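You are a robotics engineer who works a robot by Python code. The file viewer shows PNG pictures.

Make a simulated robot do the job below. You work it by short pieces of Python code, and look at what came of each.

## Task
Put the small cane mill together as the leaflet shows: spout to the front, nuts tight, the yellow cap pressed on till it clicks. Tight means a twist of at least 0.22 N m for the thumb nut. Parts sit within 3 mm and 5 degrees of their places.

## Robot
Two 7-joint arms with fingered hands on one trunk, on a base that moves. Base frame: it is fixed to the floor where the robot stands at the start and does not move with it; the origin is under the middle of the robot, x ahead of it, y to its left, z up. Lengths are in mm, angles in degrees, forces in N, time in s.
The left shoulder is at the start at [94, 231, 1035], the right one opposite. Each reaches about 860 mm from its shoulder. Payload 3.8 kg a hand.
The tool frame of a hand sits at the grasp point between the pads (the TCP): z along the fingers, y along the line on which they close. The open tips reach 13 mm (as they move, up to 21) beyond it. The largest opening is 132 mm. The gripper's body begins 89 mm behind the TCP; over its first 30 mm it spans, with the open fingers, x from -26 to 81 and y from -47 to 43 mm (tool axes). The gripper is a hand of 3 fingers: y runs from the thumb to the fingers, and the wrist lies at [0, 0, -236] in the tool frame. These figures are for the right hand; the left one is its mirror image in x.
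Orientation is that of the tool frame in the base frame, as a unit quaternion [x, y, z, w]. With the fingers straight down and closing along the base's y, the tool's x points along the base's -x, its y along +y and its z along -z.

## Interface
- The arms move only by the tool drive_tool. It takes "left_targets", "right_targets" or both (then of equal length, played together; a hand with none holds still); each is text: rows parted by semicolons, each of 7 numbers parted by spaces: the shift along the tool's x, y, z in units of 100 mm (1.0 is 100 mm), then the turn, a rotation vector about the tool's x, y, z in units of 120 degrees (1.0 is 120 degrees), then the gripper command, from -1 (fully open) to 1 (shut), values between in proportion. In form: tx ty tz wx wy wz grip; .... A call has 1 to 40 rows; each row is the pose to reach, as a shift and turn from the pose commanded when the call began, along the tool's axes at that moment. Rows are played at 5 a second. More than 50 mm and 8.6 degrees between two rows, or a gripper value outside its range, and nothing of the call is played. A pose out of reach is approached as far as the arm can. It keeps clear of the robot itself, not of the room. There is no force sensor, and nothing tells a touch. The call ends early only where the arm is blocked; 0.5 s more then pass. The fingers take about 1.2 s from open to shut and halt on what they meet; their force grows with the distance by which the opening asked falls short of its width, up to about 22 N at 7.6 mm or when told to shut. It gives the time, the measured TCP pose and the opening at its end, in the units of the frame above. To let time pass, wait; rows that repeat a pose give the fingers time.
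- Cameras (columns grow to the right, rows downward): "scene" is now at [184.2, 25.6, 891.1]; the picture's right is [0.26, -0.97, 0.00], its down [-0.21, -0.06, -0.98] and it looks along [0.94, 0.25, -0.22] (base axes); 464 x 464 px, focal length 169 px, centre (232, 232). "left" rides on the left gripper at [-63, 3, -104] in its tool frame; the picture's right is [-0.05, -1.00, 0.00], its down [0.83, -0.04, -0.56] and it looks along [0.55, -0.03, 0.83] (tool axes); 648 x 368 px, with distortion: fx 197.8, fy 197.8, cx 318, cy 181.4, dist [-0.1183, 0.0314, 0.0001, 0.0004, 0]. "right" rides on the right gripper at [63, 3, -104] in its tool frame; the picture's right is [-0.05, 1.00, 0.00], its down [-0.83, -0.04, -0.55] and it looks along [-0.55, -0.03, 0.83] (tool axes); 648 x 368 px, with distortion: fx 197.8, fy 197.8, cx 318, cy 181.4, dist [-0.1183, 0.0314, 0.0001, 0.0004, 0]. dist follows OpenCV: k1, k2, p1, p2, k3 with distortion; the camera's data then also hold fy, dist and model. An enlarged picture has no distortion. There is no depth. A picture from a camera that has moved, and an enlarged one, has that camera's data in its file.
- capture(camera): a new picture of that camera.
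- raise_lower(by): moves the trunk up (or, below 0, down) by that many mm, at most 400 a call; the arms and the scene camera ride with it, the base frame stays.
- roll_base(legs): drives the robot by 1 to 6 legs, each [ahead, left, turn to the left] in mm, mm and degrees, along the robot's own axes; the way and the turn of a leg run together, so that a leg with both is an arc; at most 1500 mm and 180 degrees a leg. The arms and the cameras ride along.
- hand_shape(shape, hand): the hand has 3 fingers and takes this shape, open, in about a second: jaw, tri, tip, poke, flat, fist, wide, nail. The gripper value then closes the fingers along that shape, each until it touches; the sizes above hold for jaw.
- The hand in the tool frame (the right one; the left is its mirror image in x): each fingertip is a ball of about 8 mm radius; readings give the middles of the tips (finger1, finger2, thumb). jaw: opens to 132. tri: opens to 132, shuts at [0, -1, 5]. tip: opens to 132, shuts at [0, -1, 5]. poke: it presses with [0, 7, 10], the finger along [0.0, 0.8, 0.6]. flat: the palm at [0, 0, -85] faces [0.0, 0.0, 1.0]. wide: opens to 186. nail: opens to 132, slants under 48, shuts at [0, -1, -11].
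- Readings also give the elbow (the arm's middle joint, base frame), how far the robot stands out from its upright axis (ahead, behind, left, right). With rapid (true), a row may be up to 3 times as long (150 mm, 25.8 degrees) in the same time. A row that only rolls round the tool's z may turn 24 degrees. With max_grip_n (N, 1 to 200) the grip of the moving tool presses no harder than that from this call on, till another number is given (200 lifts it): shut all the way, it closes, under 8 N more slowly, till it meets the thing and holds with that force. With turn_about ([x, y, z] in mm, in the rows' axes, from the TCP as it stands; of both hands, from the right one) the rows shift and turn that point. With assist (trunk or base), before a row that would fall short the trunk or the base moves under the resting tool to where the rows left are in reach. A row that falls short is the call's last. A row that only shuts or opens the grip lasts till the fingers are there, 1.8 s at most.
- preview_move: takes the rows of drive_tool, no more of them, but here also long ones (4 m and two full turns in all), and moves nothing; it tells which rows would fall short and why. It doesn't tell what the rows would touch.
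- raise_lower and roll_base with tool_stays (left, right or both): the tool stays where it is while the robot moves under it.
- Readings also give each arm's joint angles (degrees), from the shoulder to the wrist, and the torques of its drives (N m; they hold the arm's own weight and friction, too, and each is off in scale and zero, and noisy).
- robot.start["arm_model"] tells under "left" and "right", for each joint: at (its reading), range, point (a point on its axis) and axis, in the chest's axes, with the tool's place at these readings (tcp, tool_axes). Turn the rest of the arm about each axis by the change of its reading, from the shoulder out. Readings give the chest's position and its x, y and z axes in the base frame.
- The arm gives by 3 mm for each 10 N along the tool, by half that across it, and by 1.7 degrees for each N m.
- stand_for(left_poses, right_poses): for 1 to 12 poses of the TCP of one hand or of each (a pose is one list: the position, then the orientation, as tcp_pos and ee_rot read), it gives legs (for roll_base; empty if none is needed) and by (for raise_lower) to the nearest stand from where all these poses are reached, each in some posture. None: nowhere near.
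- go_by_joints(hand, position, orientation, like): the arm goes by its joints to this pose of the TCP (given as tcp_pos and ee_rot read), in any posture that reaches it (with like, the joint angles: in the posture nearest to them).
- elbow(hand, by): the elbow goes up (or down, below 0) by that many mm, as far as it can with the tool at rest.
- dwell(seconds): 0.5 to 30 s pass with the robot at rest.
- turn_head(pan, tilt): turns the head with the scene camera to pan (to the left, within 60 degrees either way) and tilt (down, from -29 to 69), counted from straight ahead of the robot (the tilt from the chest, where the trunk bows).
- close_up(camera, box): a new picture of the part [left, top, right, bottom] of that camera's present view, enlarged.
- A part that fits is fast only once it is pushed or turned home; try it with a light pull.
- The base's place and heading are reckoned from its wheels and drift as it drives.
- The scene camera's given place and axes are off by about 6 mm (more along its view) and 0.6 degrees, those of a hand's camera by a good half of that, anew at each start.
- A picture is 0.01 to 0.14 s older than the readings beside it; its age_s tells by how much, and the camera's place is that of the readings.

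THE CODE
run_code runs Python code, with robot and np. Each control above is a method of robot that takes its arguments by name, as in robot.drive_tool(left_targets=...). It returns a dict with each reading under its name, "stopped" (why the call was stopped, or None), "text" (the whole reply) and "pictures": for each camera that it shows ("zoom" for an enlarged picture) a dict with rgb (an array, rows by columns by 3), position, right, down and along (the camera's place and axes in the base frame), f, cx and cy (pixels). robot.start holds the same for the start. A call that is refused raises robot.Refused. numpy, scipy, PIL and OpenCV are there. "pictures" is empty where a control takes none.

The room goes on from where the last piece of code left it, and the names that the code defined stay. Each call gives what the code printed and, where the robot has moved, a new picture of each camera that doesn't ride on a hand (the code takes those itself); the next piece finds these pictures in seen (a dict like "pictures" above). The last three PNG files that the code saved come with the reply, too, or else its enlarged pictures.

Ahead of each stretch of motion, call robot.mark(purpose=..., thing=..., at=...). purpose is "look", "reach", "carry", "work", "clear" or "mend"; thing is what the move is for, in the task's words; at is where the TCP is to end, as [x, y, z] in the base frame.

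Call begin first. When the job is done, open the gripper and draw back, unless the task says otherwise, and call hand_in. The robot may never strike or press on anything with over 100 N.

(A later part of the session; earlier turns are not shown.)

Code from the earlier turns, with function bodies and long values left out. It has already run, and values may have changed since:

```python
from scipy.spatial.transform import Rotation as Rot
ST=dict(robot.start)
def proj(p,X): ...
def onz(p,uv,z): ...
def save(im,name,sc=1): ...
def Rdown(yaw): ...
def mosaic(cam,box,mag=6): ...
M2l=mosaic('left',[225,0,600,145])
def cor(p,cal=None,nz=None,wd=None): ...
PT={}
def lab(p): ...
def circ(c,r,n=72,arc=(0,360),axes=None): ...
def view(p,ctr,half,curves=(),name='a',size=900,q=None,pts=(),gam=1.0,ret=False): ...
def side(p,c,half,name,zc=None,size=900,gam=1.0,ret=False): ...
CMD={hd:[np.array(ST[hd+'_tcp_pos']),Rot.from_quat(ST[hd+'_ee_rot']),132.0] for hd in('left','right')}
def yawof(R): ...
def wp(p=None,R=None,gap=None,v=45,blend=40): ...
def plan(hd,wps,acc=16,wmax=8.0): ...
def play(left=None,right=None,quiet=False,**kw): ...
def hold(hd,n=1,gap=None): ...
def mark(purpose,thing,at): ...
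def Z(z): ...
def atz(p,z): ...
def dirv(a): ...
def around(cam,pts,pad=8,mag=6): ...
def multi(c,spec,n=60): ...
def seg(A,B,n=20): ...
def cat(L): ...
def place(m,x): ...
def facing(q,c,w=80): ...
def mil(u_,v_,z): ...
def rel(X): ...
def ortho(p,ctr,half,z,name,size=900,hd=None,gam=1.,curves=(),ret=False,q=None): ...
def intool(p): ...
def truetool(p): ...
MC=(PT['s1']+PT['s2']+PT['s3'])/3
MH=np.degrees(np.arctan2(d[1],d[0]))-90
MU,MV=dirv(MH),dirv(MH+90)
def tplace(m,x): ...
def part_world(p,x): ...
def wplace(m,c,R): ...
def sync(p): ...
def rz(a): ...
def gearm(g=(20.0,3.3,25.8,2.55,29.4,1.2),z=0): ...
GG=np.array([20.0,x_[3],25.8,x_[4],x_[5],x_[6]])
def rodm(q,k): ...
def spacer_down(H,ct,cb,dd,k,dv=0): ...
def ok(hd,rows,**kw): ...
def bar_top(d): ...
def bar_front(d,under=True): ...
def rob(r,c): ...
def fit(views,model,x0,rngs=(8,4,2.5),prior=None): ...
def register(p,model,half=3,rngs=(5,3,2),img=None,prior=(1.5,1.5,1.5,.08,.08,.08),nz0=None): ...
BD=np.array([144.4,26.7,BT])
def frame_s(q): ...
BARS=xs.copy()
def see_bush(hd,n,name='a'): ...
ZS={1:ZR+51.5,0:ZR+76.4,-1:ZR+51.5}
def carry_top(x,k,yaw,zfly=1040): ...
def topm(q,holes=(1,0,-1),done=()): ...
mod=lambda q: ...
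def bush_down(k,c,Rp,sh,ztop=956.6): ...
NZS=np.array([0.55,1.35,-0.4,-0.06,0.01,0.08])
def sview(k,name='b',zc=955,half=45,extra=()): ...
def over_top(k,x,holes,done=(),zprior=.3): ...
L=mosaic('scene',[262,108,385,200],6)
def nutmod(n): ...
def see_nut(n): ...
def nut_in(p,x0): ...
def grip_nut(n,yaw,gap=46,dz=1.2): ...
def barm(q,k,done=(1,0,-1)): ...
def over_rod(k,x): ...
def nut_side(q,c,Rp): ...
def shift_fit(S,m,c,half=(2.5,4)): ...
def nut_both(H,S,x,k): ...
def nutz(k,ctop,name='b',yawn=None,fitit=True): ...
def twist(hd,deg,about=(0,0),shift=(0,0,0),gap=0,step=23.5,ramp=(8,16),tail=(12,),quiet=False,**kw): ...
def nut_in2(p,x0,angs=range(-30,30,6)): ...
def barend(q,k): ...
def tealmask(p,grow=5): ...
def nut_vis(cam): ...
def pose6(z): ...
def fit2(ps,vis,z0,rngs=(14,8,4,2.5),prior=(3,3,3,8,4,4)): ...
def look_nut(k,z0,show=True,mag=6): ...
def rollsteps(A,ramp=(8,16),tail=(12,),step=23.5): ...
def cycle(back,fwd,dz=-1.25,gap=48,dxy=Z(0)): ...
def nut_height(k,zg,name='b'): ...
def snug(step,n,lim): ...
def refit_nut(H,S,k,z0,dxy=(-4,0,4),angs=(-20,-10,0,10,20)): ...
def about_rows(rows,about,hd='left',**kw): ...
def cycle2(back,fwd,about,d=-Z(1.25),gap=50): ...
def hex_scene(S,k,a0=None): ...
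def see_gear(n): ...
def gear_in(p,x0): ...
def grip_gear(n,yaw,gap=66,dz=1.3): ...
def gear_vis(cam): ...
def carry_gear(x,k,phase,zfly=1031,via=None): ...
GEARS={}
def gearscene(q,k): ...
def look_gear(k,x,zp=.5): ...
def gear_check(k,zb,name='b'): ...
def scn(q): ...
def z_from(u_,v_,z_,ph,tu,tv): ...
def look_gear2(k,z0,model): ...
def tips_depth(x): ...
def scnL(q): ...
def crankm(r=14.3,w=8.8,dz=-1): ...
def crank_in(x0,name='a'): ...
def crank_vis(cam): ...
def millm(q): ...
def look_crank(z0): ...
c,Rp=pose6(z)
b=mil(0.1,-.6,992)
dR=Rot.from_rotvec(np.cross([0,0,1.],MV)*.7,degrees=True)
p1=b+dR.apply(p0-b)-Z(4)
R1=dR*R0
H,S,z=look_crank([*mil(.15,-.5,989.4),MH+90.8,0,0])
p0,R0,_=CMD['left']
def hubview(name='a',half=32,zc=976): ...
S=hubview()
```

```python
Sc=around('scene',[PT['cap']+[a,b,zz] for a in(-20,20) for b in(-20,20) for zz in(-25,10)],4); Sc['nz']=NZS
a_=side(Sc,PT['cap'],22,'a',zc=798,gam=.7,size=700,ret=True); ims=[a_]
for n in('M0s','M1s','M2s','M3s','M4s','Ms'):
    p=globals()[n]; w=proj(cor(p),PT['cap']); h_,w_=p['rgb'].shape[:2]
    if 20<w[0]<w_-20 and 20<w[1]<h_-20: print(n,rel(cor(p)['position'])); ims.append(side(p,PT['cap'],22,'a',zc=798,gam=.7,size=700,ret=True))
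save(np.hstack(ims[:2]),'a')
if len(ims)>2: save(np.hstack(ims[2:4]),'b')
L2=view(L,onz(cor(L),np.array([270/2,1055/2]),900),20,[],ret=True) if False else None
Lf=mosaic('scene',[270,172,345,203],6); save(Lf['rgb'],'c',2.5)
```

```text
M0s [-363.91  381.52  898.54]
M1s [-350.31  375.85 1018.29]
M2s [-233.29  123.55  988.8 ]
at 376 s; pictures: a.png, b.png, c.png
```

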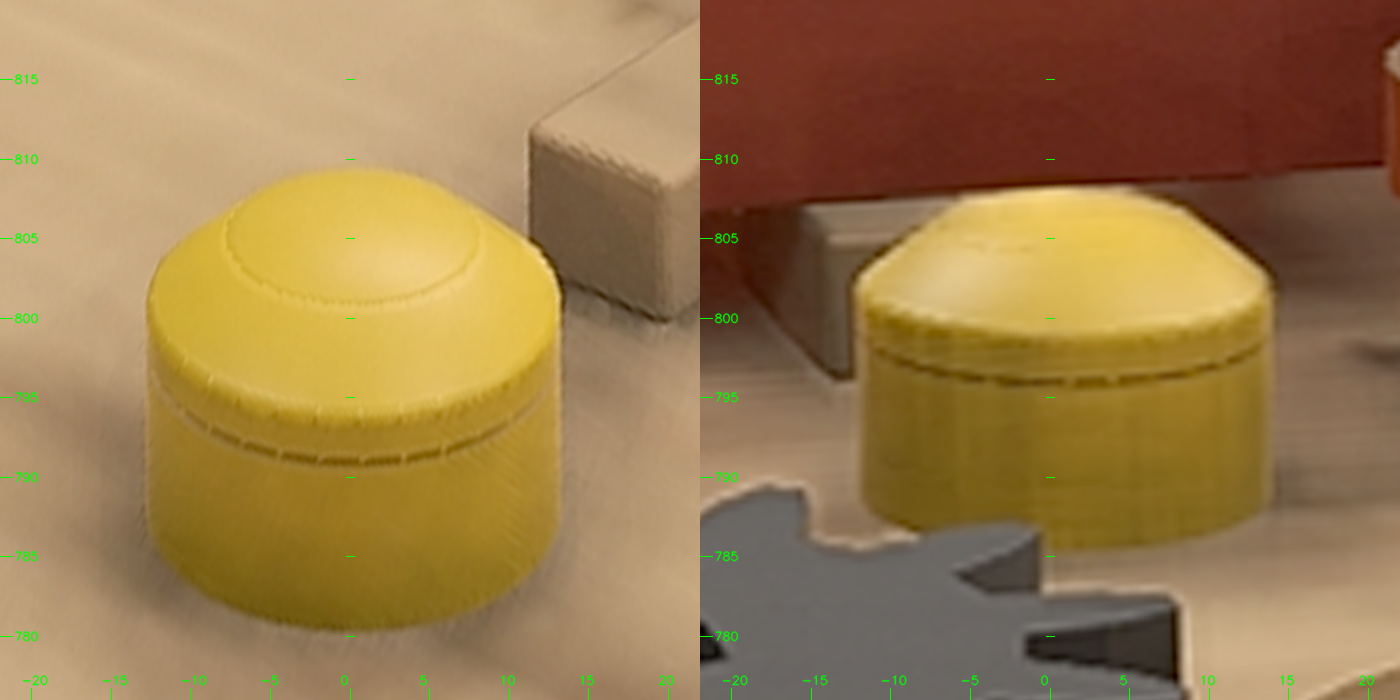

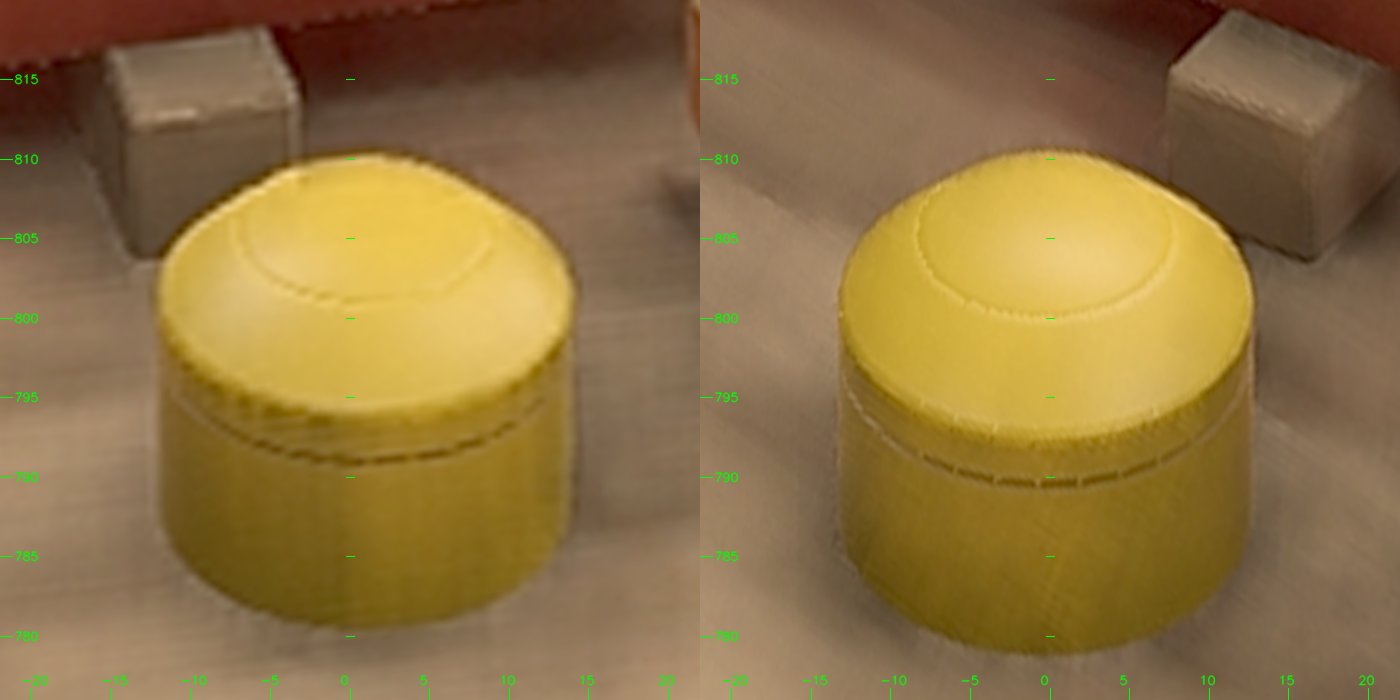

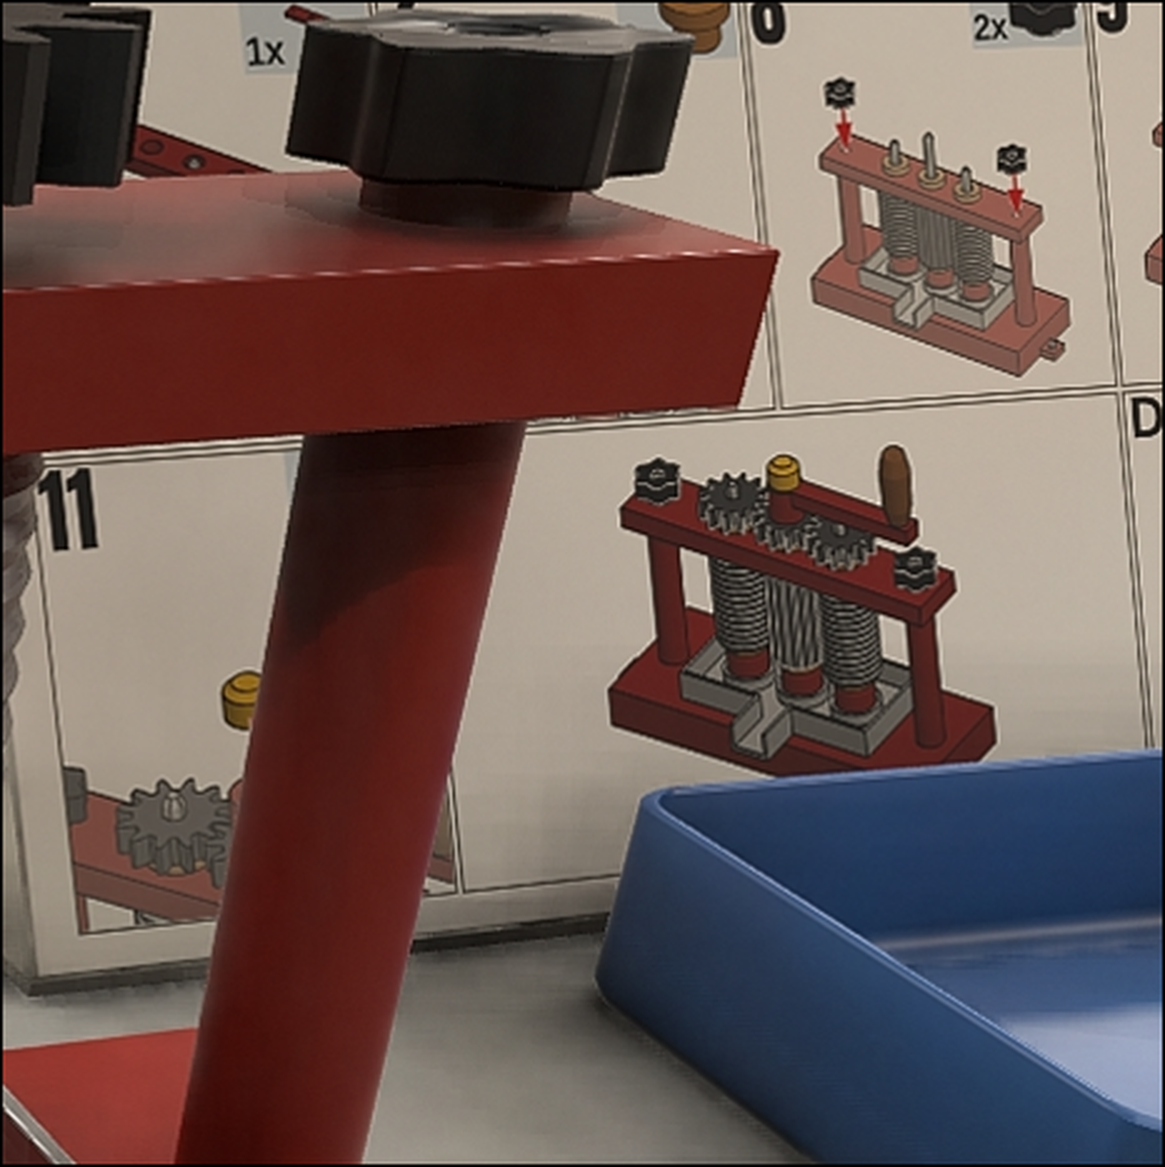

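```python
Sc=around('scene',[PT['cap']+[a,b,zz] for a in(-45,60) for b in(-45,60) for zz in(-25,0)],4); Sc['nz']=NZS
a_=ortho(Sc,PT['cap'],60,789.4,'a',size=700,gam=.8,curves=[circ(atz(PT['cap'],789.4),13)],ret=True)
b_=ortho(M2l,PT['cap'],60,789.4,'b',size=700,gam=.8,curves=[circ(atz(PT['cap'],789.4),13)],ret=True)
save(np.hstack([a_,b_]),'a')
```

```text
at 376 s; pictures: a.png
```

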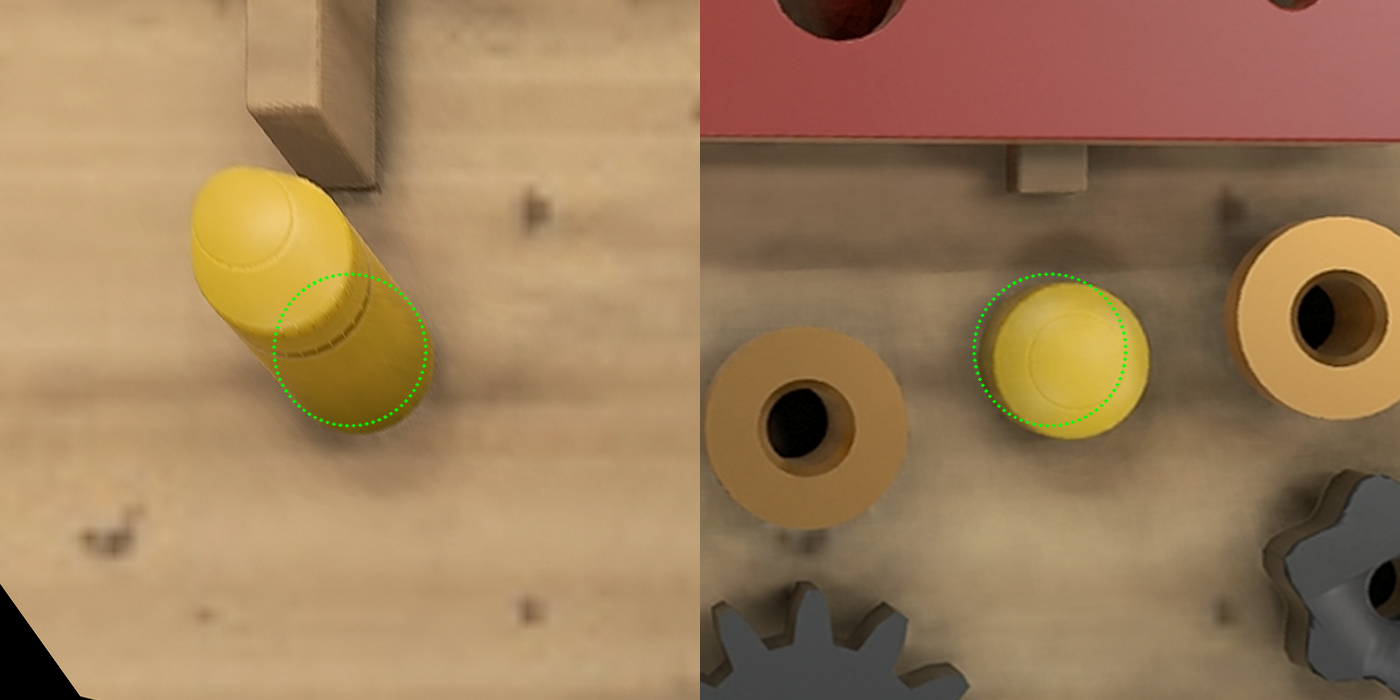

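```python
CAP0=atz(PT['cap']-1.0*MU-1.0*MV,789.4)
p0,R0,_=CMD['left']; mark('clear','crank',p0+Z(40))
play(left=hold('left',1,34),quiet=True)
yP=MH+45; RP=Rdown(yP)*Rot.from_euler('x',-3,degrees=True); g=atz(CAP0-Rdown(yP).apply([0,1.8,0]),804)
mark('reach','yellow cap',g)
rows=plan('left',[wp(atz(p0,1005),R0,34,v=25,blend=6),wp(atz(p0,1028),None,None,blend=16),wp(mil(0,170,1010),None,None,blend=70),wp(atz(g,925),RP,34,blend=50),wp(atz(g,842),RP,34,v=35)],wmax=8.4)
rows+=rows[-1:]
print(len(rows),[(np.round(rel(r[0])),round(yawof(r[1])-MH)) for r in rows]); ok('left',rows); play(left=rows)
def cap_vis(cam):
    a=np.degrees(np.arctan2(cam[1],cam[0])); el=np.degrees(np.arctan2(cam[2],np.hypot(*cam[:2]))); e=dirv(a+90)
    if el>25: return cat([circ(Z(12.2),12.9,50,arc=(a+95,a+265)),circ(Z(12.2),12.9,30,arc=(a-80,a+80)),circ(Z(16.2),7.8,40),circ(Z(.2),13,30,arc=(a-60,a+60))])
    out=[seg(e*13*s_+Z(.5),e*13*s_+Z(11.5),16) for s_ in(1,-1)]+[seg(e*12.7*s_+Z(12.6),e*8*s_+Z(16.2),8) for s_ in(1,-1)]
    out+=[circ(Z(0),12.9,30,arc=(a+110,a+250) if cam[2]<0 else (a-70,a+70)),circ(Z(9.7),13,30,arc=(a-70,a+70)),seg(e*4+Z(16.9),-e*4+Z(16.9),8)]
    return cat(out)
H=around('left',[CAP0+[a,b,c_] for a in(-25,25) for b in(-25,25) for c_ in(0,16)],3,6)
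mod=lambda q:wplace(cap_vis(q['position']-CAP0),CAP0,rz(0))
register(H,mod,half=4,prior=(2.5,2.5,.7,.03,.03,.03)); sync(H)
view(H,CAP0+Z(10),40,[mod(cor(H))],'a',gam=.8)
Sc=around('scene',[CAP0+[a,b,zz] for a in(-20,20) for b in(-20,20) for zz in(-5,70)],4); Sc['nz']=NZS
view(Sc,CAP0+Z(25),45,[mod(cor(Sc))],'b',gam=.8)
```

```text
14 [(array([  0., -54., 998.]), 92), (array([   0.,  -51., 1025.]), 89), (array([   0.,   -9., 1024.]), 83), (array([   0.,   36., 1021.]), 78), (array([   0.,   81., 1017.]), 72), (array([   0.,  125., 1012.]), 67), (array([   1.,  168., 1000.]), 61), (array([  2., 208., 978.]), 55), (array([  4., 243., 950.]), 50), (array([  6., 267., 918.]), 45), (array([  6., 273., 883.]), 45), (array([  6., 273., 855.]), 45), (array([  6., 273., 842.]), 45), (array([  6., 273., 842.]), 45)]
left t=380.0 meas [555.8  65.1 843.3] yaw 67.48 tilt [-2.77  1.05] | meas-cmd [-0.24 -1.56  1.3 ] rot [-0.1 -0.   0.3] gap 33.4 tips [[-12.0, 25.4, 5.0], [11.9, 25.4, 4.5], [0.0, -25.8, 2.9]]
   q [109.0, 67.0, -97.0, 110.7, -85.2, 71.3, 19.8] tq [13.45, 3.19, 5.69, 0.55, 0.09, -0.04, 0.12]
register left [-0.07  0.61 -1.84  0.01 -0.   -0.  ] inl 0.56
sync left [-0.25 -0.8   0.06] [-0.03 -0.05  0.17] -> [-0.01  0.    0.02]
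at 380 s; pictures: scene, a.png, b.png
```

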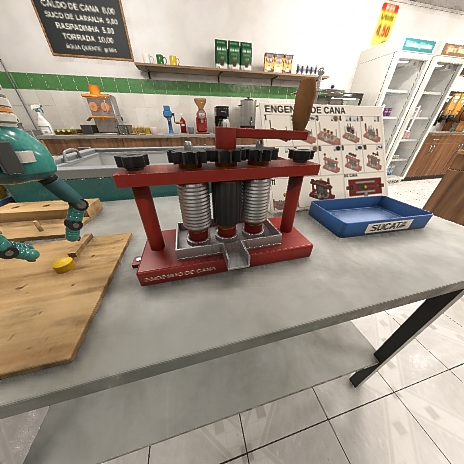

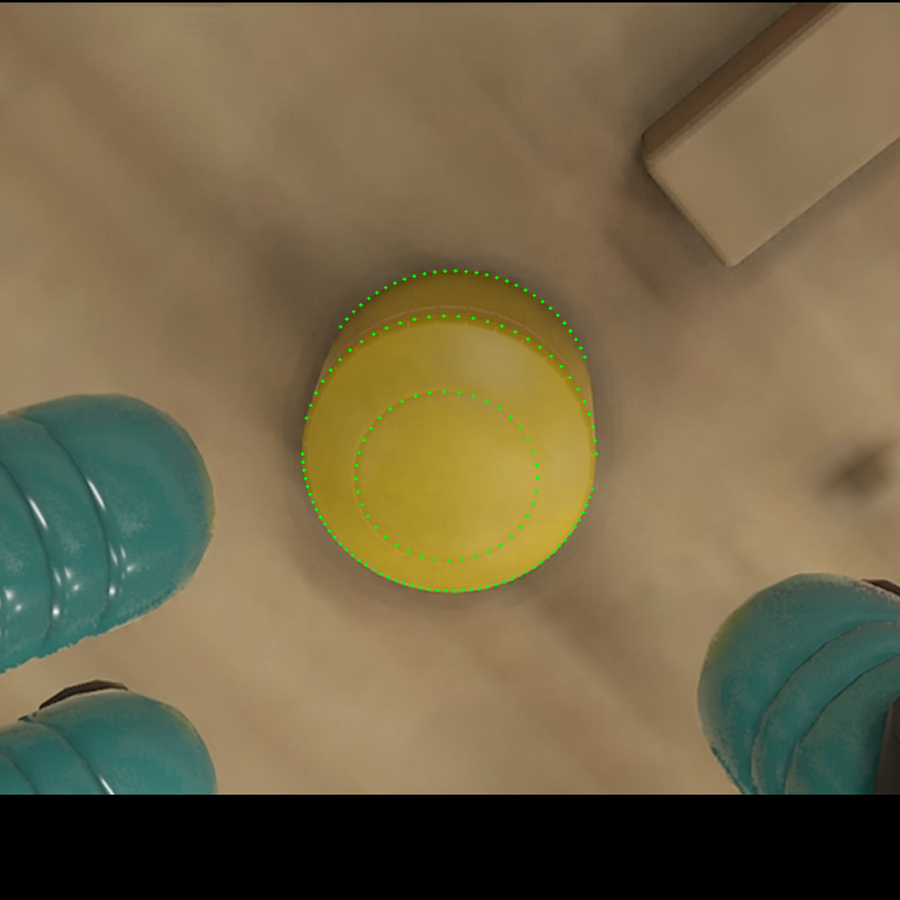

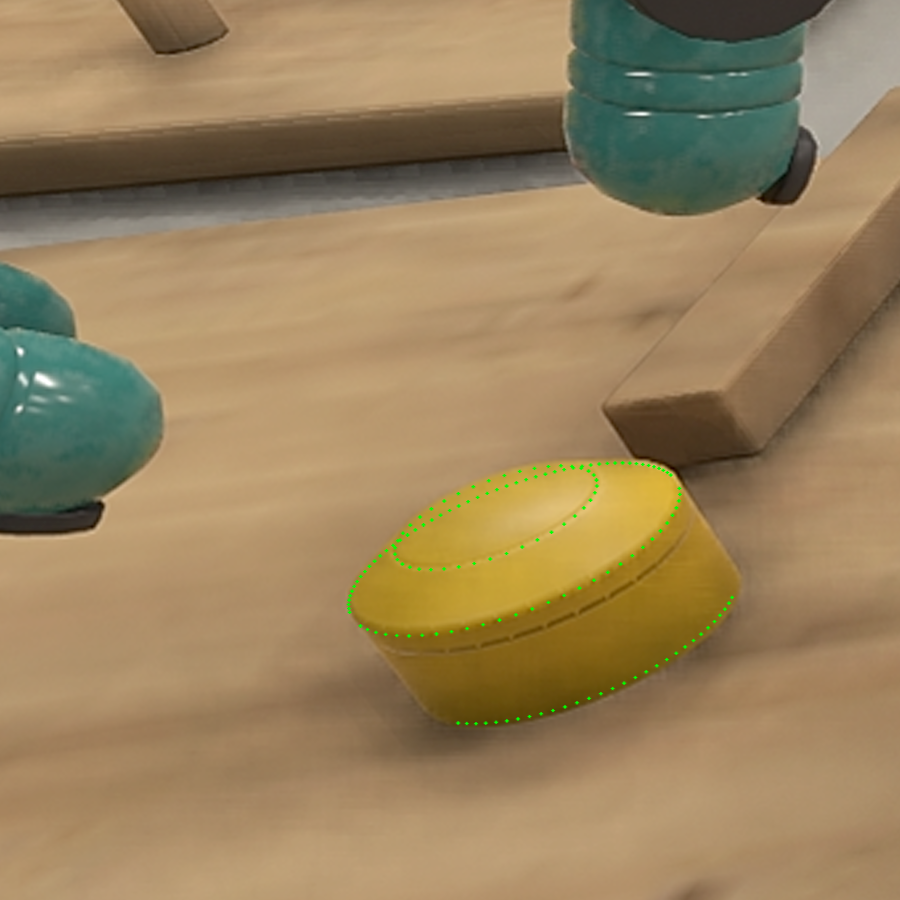

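```python
g=atz(g,803.6)
play(left=plan('left',[wp(g+Z(18),RP,30.5,v=20,blend=6),wp(g+Z(3),RP,30.5,v=14,blend=1),wp(g,RP,30.5,v=3)]))
play(left=hold('left',1,0),max_grip_n=12)
def cap_in(x0,name='a'):
    P,R,_=CMD['left']; G=around('left',[P+R.apply([a,b,c_]) for a in(-20,20) for b in(-24,24) for c_ in(0,15)],3,6); q=intool(G)
    m=cap_vis(np.array([63,3,119.])); x,i=fit([(q,lab(G),tealmask(G))],lambda x,i:tplace(m,x),x0,(16,8,4,2.5),prior=[3,3,3,2,2]); print('cap in tool',x,i['inl'],i['med'])
    view(G,[0,0,4],30,[tplace(m,x)],name,q=q,gam=.8); R_=Rot.from_rotvec([x[3],x[4],0],degrees=True)
    print('tips: radius, height over the rim',[(round(float(np.hypot(*w[:2])),1),round(float(-w[2]),1)) for w in [R_.inv().apply(np.array(t)-x[:3]) for t in ST['left_fingertips']]]); return x,G
x,G=cap_in([0,1,15,3,0])
Sc=around('scene',[CAP0+[a,b,zz] for a in(-30,30) for b in(-30,30) for zz in(-5,30)],4); Sc['nz']=NZS
view(Sc,CAP0+Z(10),35,[mod(cor(Sc))],'b',gam=.8)
```

```text
left t=381.1 meas [558.2  66.6 806. ] yaw 67.48 tilt [-2.77  1.05] | meas-cmd [ 2.16 -0.06  2.4 ] rot [-0.1 -0.   0.3] gap 30.0 tips [[-12.3, 24.1, 4.7], [12.1, 23.4, 5.0], [0.1, -24.0, 3.8]]
   q [105.0, 64.7, -98.1, 108.6, -88.9, 68.1, 20.2] tq [13.42, 4.16, 5.21, 1.34, 0.14, -0.06, 0.12]
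left t=382.6 meas [557.9  66.7 805.8] yaw 67.48 tilt [-2.77  1.05] | meas-cmd [1.86 0.04 2.2 ] rot [-0.1 -0.   0.3] gap 17.2 tips [[-12.4, 18.1, 4.2], [11.4, 18.0, 5.8], [0.3, -16.6, 3.3]]
   q [105.0, 64.7, -98.2, 108.6, -88.9, 68.1, 20.2] tq [13.83, 3.52, 5.36, 0.6, 0.11, -0.07, 0.05]
cap in tool [ 0.23  1.76 14.24  3.39  0.34] 0.55 0.21
tips: radius, height over the rim [(20.1, 11.1), (19.3, 9.3), (19.0, 9.8)]
at 383 s; pictures: scene, a.png, b.png
```

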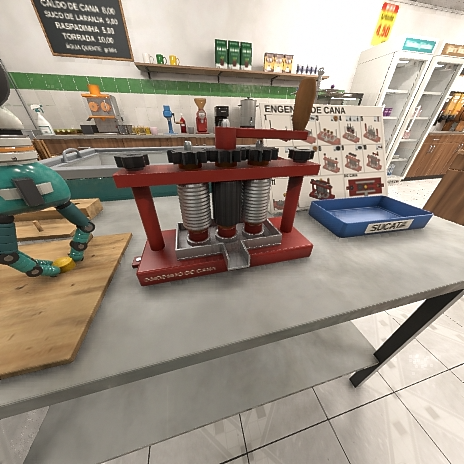

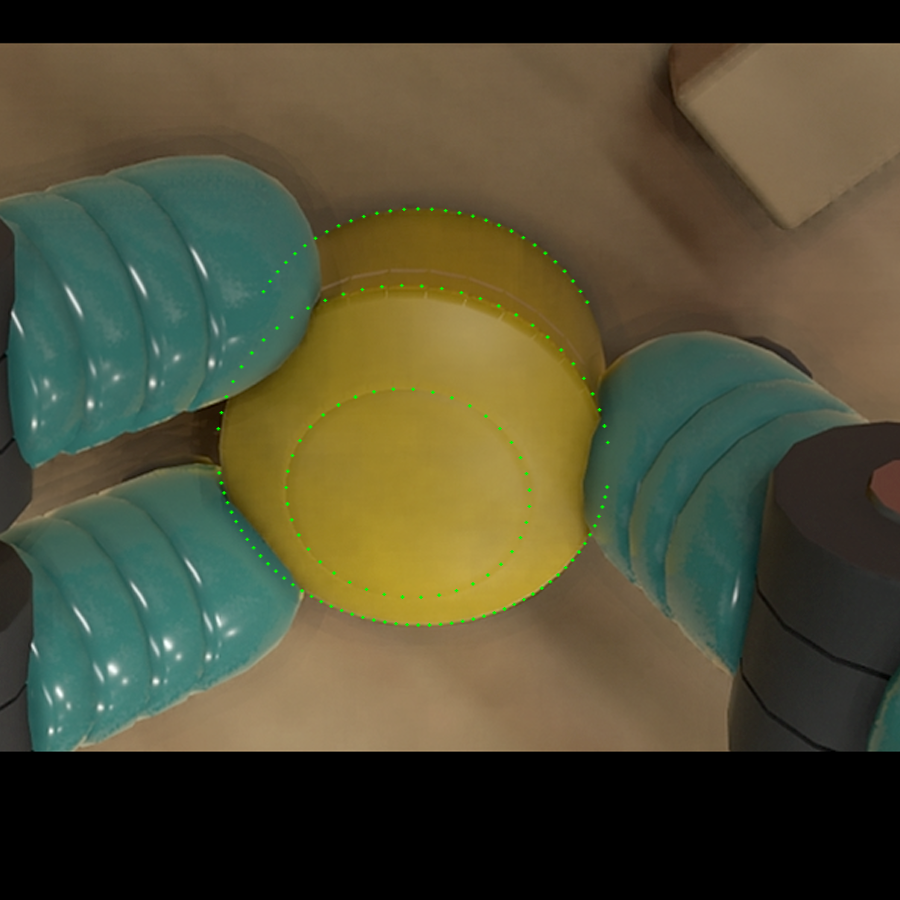

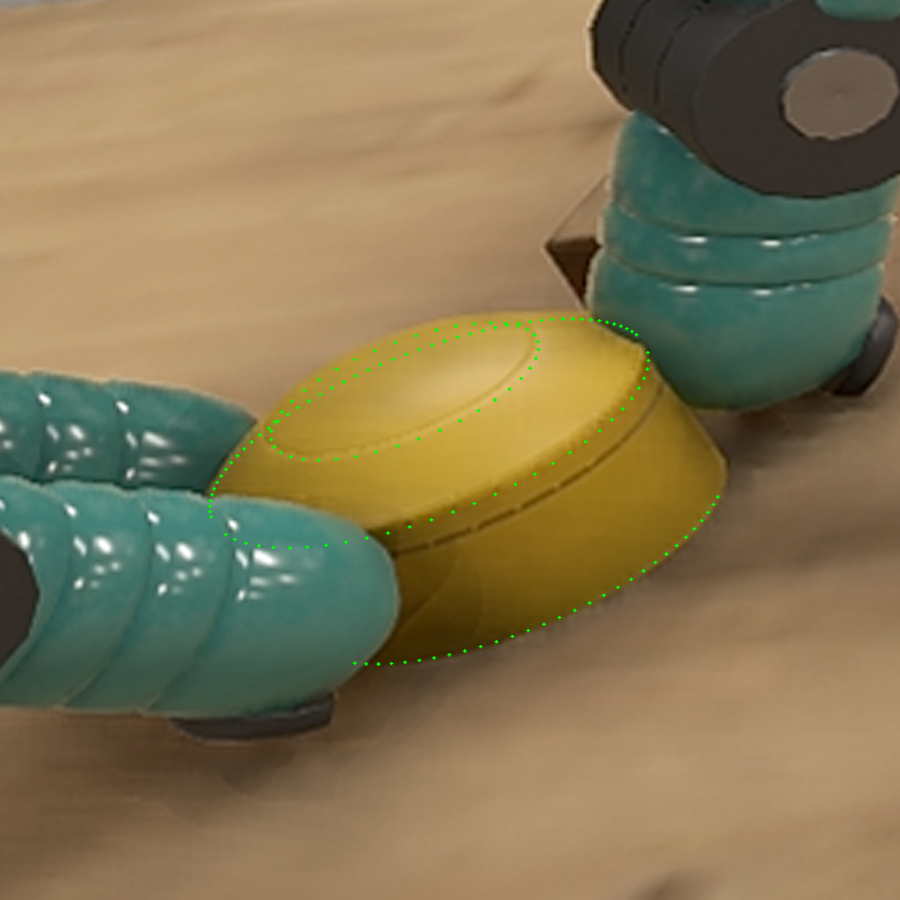

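```python
p0,R0,_=CMD['left']; mark('carry','yellow cap',mil(0,0,1004))
play(left=plan('left',[wp(p0+Z(20),R0,0,v=8)],acc=6))
x,G=cap_in(x)
```

```text
left t=383.7 meas [557.1  66.2 825.4] yaw 67.48 tilt [-2.77  1.05] | meas-cmd [ 1.06 -0.46  1.8 ] rot [-0.1 -0.   0.3] gap 17.9 tips [[-12.4, 18.1, 4.2], [11.4, 18.0, 5.8], [-1.0, -16.0, 3.3]]
   q [106.7, 66.1, -97.0, 109.7, -87.1, 70.0, 19.7] tq [13.57, 3.86, 5.95, 0.71, 0.2, 0.07, 0.06]
cap in tool [ 0.14  1.85 14.06  3.62 -0.58] 0.53 0.34
tips: radius, height over the rim [(20.1, 10.7), (19.2, 9.4), (18.5, 9.6)]
at 384 s; pictures: scene, a.png
```

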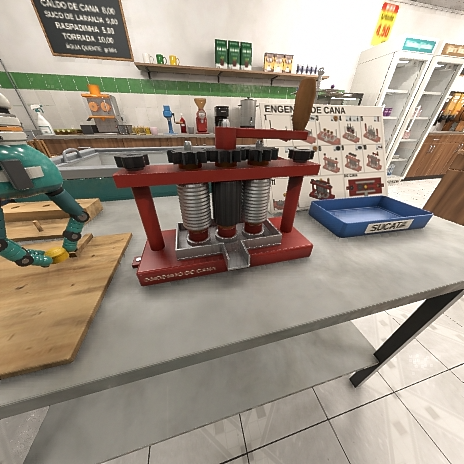

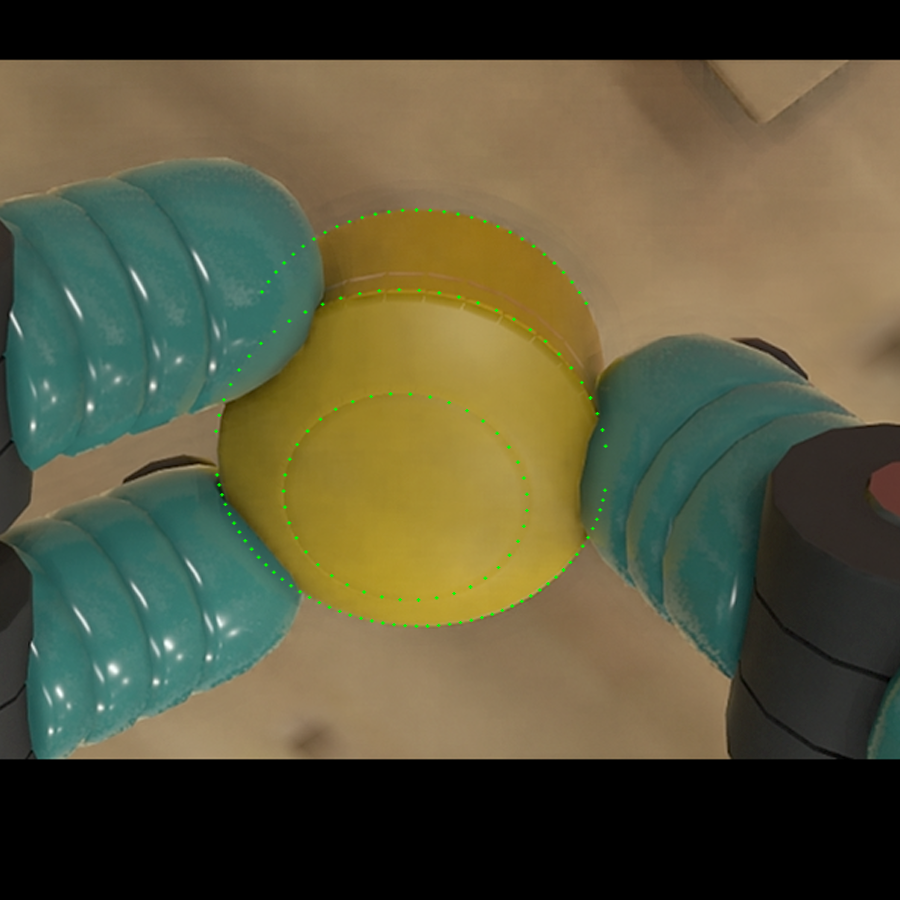

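```python
p0,R0,_=CMD['left']; R1=rz(45)*R0; t=mil(.1,-.5,ZS[0]+4)-R1.apply(x[:3])
rows=plan('left',[wp(atz(p0,1000),None,0,blend=75),wp(mil(0,150,1027),None,0,blend=50),wp(atz(t,1027),R1,0,blend=12),wp(t,R1,0,v=20)],acc=12); rows+=rows[-1:]
print(len(rows),[np.round(rel(r[0])) for r in rows]); ok('left',rows); play(left=rows)
def capscene(q):
    X,T=place(gearm(GG),GEARS[0]); k_=((X-MC)@MV)>8
    return cat([place(cat([seg([s_*26.7,-20,0],[s_*26.7,100,0],100) for s_ in(1,-1)]),BARS),(X[k_],T[k_]),place(gearm(GG),GEARS[1])])
def look_cap(zb):
    global x
    c0=mil(.1,-.5,zb)
    H=around('left',[mil(a,b,963) for a in(-32,32) for b in(-10,85)]+[c0+MU*a+MV*b+Z(10) for a in(-20,20) for b in(-20,20)],4,6)
    register(H,capscene,half=3,prior=(2,2,1.2,.06,.06,.1))
    S=around('scene',[mil(0,j,zz) for j in(-75,75) for zz in(925,1030)],4)
    register(S,lambda q:place(bar_front(BD,False),BARS),half=0,rngs=(6,3,2),prior=(.3,.3,1,.03,.03,.03),nz0=NZS)
    q=intool(H); m=cap_vis(np.array([63,3,119.])); x,i=fit([(q,lab(H),tealmask(H))],lambda x,i:tplace(m,x),x,(16,8,4,2.5),prior=[3,3,3,2,2]); c,Rp=part_world(H,x)
    print('cap in tool',x,i['inl'],'bottom',rel(c),'axis',Rp.apply([0,0,1])@np.array([MU,MV]).T,'tool',rel(truetool(H)[0]),'cmd',rel(CMD['left'][0]))
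    view(H,mil(0,15,zb),50,[wplace(m,c,Rp),capscene(cor(H)),multi(mil(.1,-.9,989),[(14.75,0)])],'a',gam=.7)
    view(S,mil(0,-.5,998),28,[wplace(cap_vis(Rp.inv().apply(cor(S)['position']-c)),c,Rp),multi(mil(.1,-.5,ZS[0]),[(3.5,0)],16)],'b',gam=.7); return H,S,c,Rp
H,S,c,Rp=look_cap(ZS[0]+4)
```

```text
15 [array([  6., 273., 832.]), array([  6., 273., 851.]), array([  6., 273., 880.]), array([  6., 273., 920.]), array([  6., 270., 961.]), array([  5., 249., 996.]), array([   3.,  211., 1014.]), array([   1.,  170., 1022.]), array([   1.,  129., 1026.]), array([   1.,   87., 1027.]), array([   2.,   48., 1027.]), array([   2.,   19., 1027.]), array([   3.,    0., 1025.]), array([   3.,   -0., 1016.]), array([   3.,   -0., 1016.])]
left t=387.2 meas [ 657.4 -188.5 1016.7] yaw 112.27 tilt [-2.58 -1.17] | meas-cmd [ 1.47 -0.54  0.23] rot [-0.03 -0.2   0.09] gap 18.3 tips [[-12.4, 18.1, 4.2], [11.4, 18.0, 5.8], [-1.0, -16.0, 3.3]]
   q [132.7, 29.9, -89.1, 80.5, -61.5, 84.4, 75.0] tq [14.92, 5.58, 5.28, -1.15, 0.06, -0.15, 0.15]
register left [-0.39  0.94 -0.1   0.01  0.01 -0.07] inl 0.37
register scene [ 0.58  1.4  -0.28 -0.06  0.01  0.08] inl 0.21
cap in tool [-0.14  1.82 13.57  3.06  0.02] 0.55 bottom [   1.05    0.54 1003.62] axis [-0.  0.] tool [   3.54    0.42 1017.08] cmd [   2.69   -0.36 1016.47]
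at 387 s; pictures: scene, a.png, b.png
```

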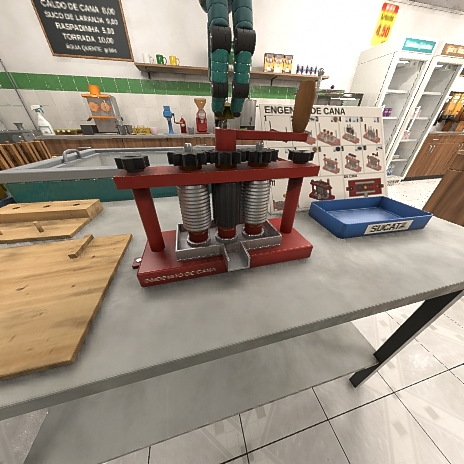

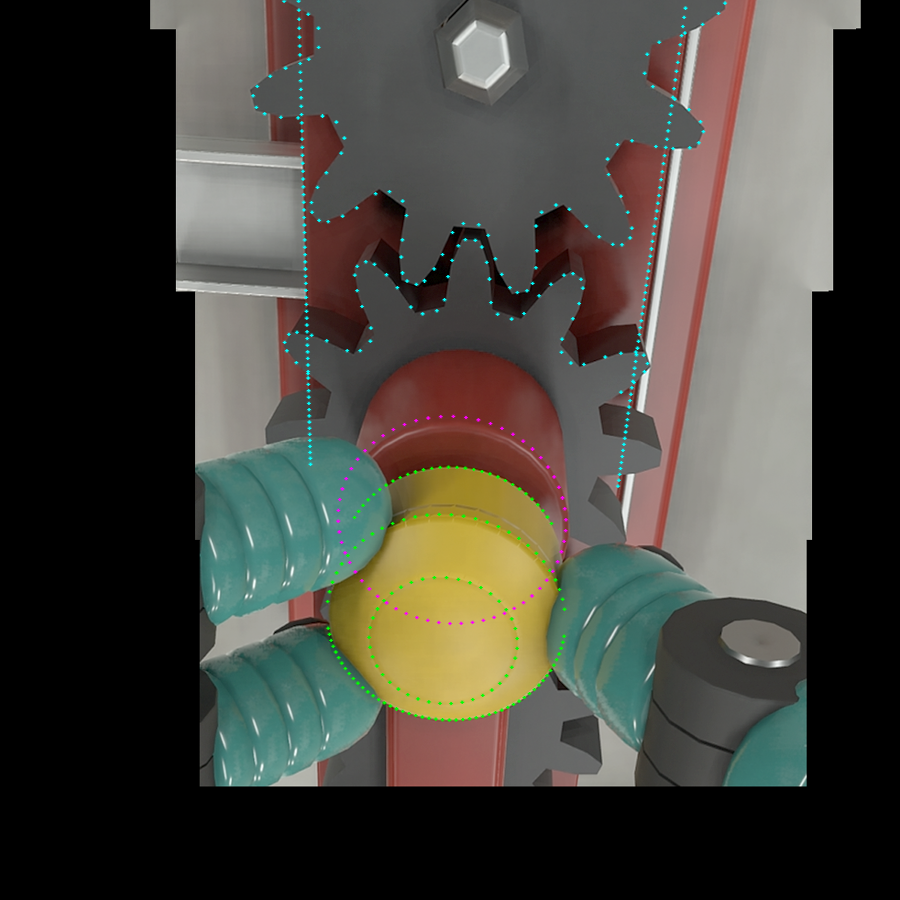

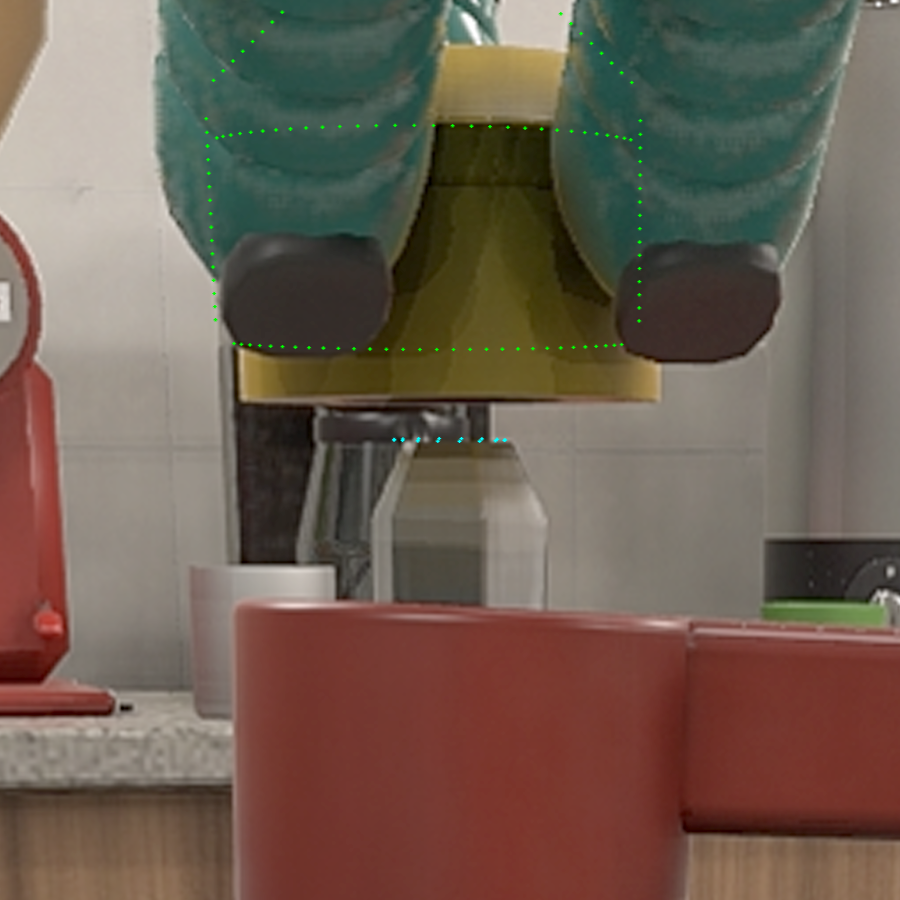

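```python
sync(H); x[2]=13.6
p0,R0,_=CMD['left']; p1=p0-.95*MU-.4*MV-Z(1.2); p2=p1-Z(1000.7-1.2-989.6)
mark('work','yellow cap',p2)
play(left=plan('left',[wp(p1,R0,0,v=1.5,blend=.3),wp(p2,R0,0,v=3)]))
def capview(name='a'):
    S=around('scene',[mil(0,j,zz) for j in(-75,75) for zz in(925,1025)],4)
    register(S,lambda q:place(bar_front(BD,False),BARS),half=0,rngs=(6,3,2),prior=(.3,.3,1,.03,.03,.03),nz0=NZS)
    side(S,mil(0,-.5,988),30,name,gam=.7,size=1000); return S
S=capview()
```

```text
sync left [0.5  1.04 0.62] [-0.04 -0.16 -0.08] -> [-0.03 -0.    0.01]
left t=388.4 meas [ 657.1 -189.7 1007.7] yaw 112.27 tilt [-2.58 -1.17] | meas-cmd [ 1.4  -2.05  1.72] rot [-0.01 -0.2   0.08] gap 18.3 tips [[-12.4, 18.1, 4.2], [11.4, 18.0, 5.8], [-1.0, -16.0, 3.3]]
   q [131.9, 29.8, -89.5, 81.3, -62.2, 83.4, 75.6] tq [14.46, 4.89, 5.13, -1.03, 0.1, -0.22, 0.06]
register scene [ 0.58  1.45 -0.29 -0.06  0.01  0.08] inl 0.21
at 388 s; pictures: scene, a.png
```

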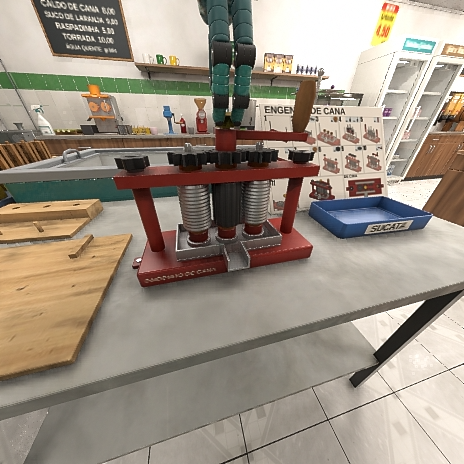

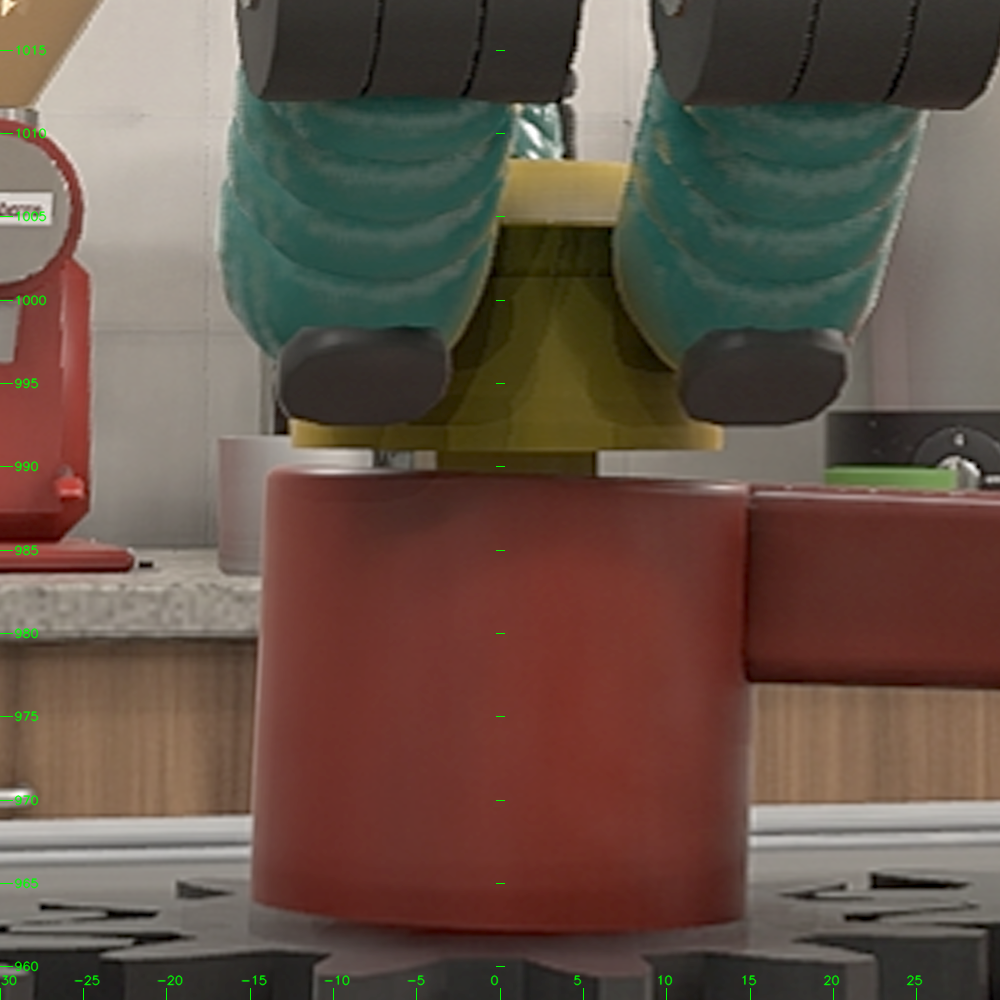

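```python
p0,R0,_=CMD['left']; PCAP=p0.copy(); mark('work','yellow cap',p0-Z(2))
play(left=[(p0-Z(d),R0,0) for d in(1,2.5,4,5.5,6.5)],max_grip_n=200)
S=capview()
```

```text
left t=389.7 meas [ 657.2 -191.  1003.8] yaw 112.18 tilt [-2.42 -1.13] | meas-cmd [ 1.5  -3.35  4.32] rot [ 0.02 -0.36 -0.02] gap 18.4 tips [[-12.8, 16.3, 4.1], [11.7, 17.0, 4.2], [-1.0, -16.0, 3.3]]
   q [131.6, 29.7, -89.6, 81.4, -62.5, 83.0, 75.7] tq [11.49, 2.67, 2.8, -0.19, 0.01, -0.42, 0.15]
register scene [ 0.59  1.31 -0.3  -0.06  0.01  0.08] inl 0.22
at 390 s; pictures: scene, a.png
```

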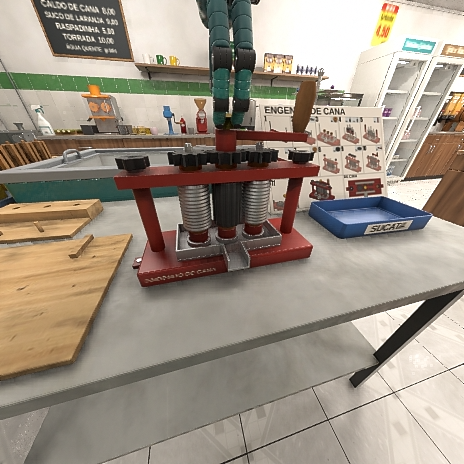

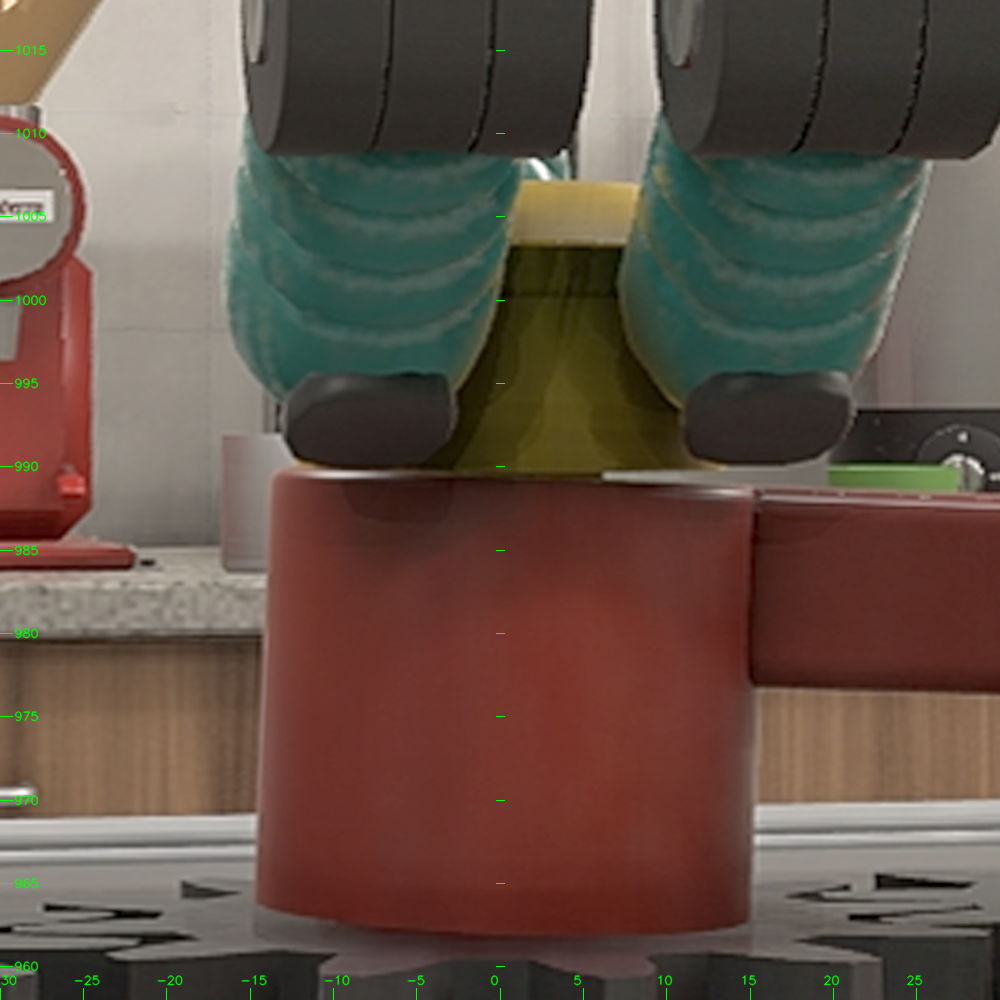

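```python
p0,R0,_=CMD['left']
play(left=[(p0-Z(d),R0,0) for d in(1.5,3,4.5,6)])
S=capview()
```

```text
left t=390.9 meas [ 656.1 -189.7 1002. ] yaw 112.28 tilt [-2.29 -1.36] | meas-cmd [ 0.4  -2.05  8.52] rot [-0.2  -0.48  0.09] gap 18.6 tips [[-12.8, 16.3, 4.1], [12.0, 16.0, 3.7], [0.4, -15.5, 3.6]]
   q [131.3, 29.7, -89.7, 81.6, -62.8, 82.6, 75.7] tq [8.87, 1.23, 1.31, 0.61, -0.19, -0.53, 0.15]
register scene [ 0.53  1.48 -0.27 -0.06  0.01  0.09] inl 0.21
at 391 s; pictures: scene, a.png
```

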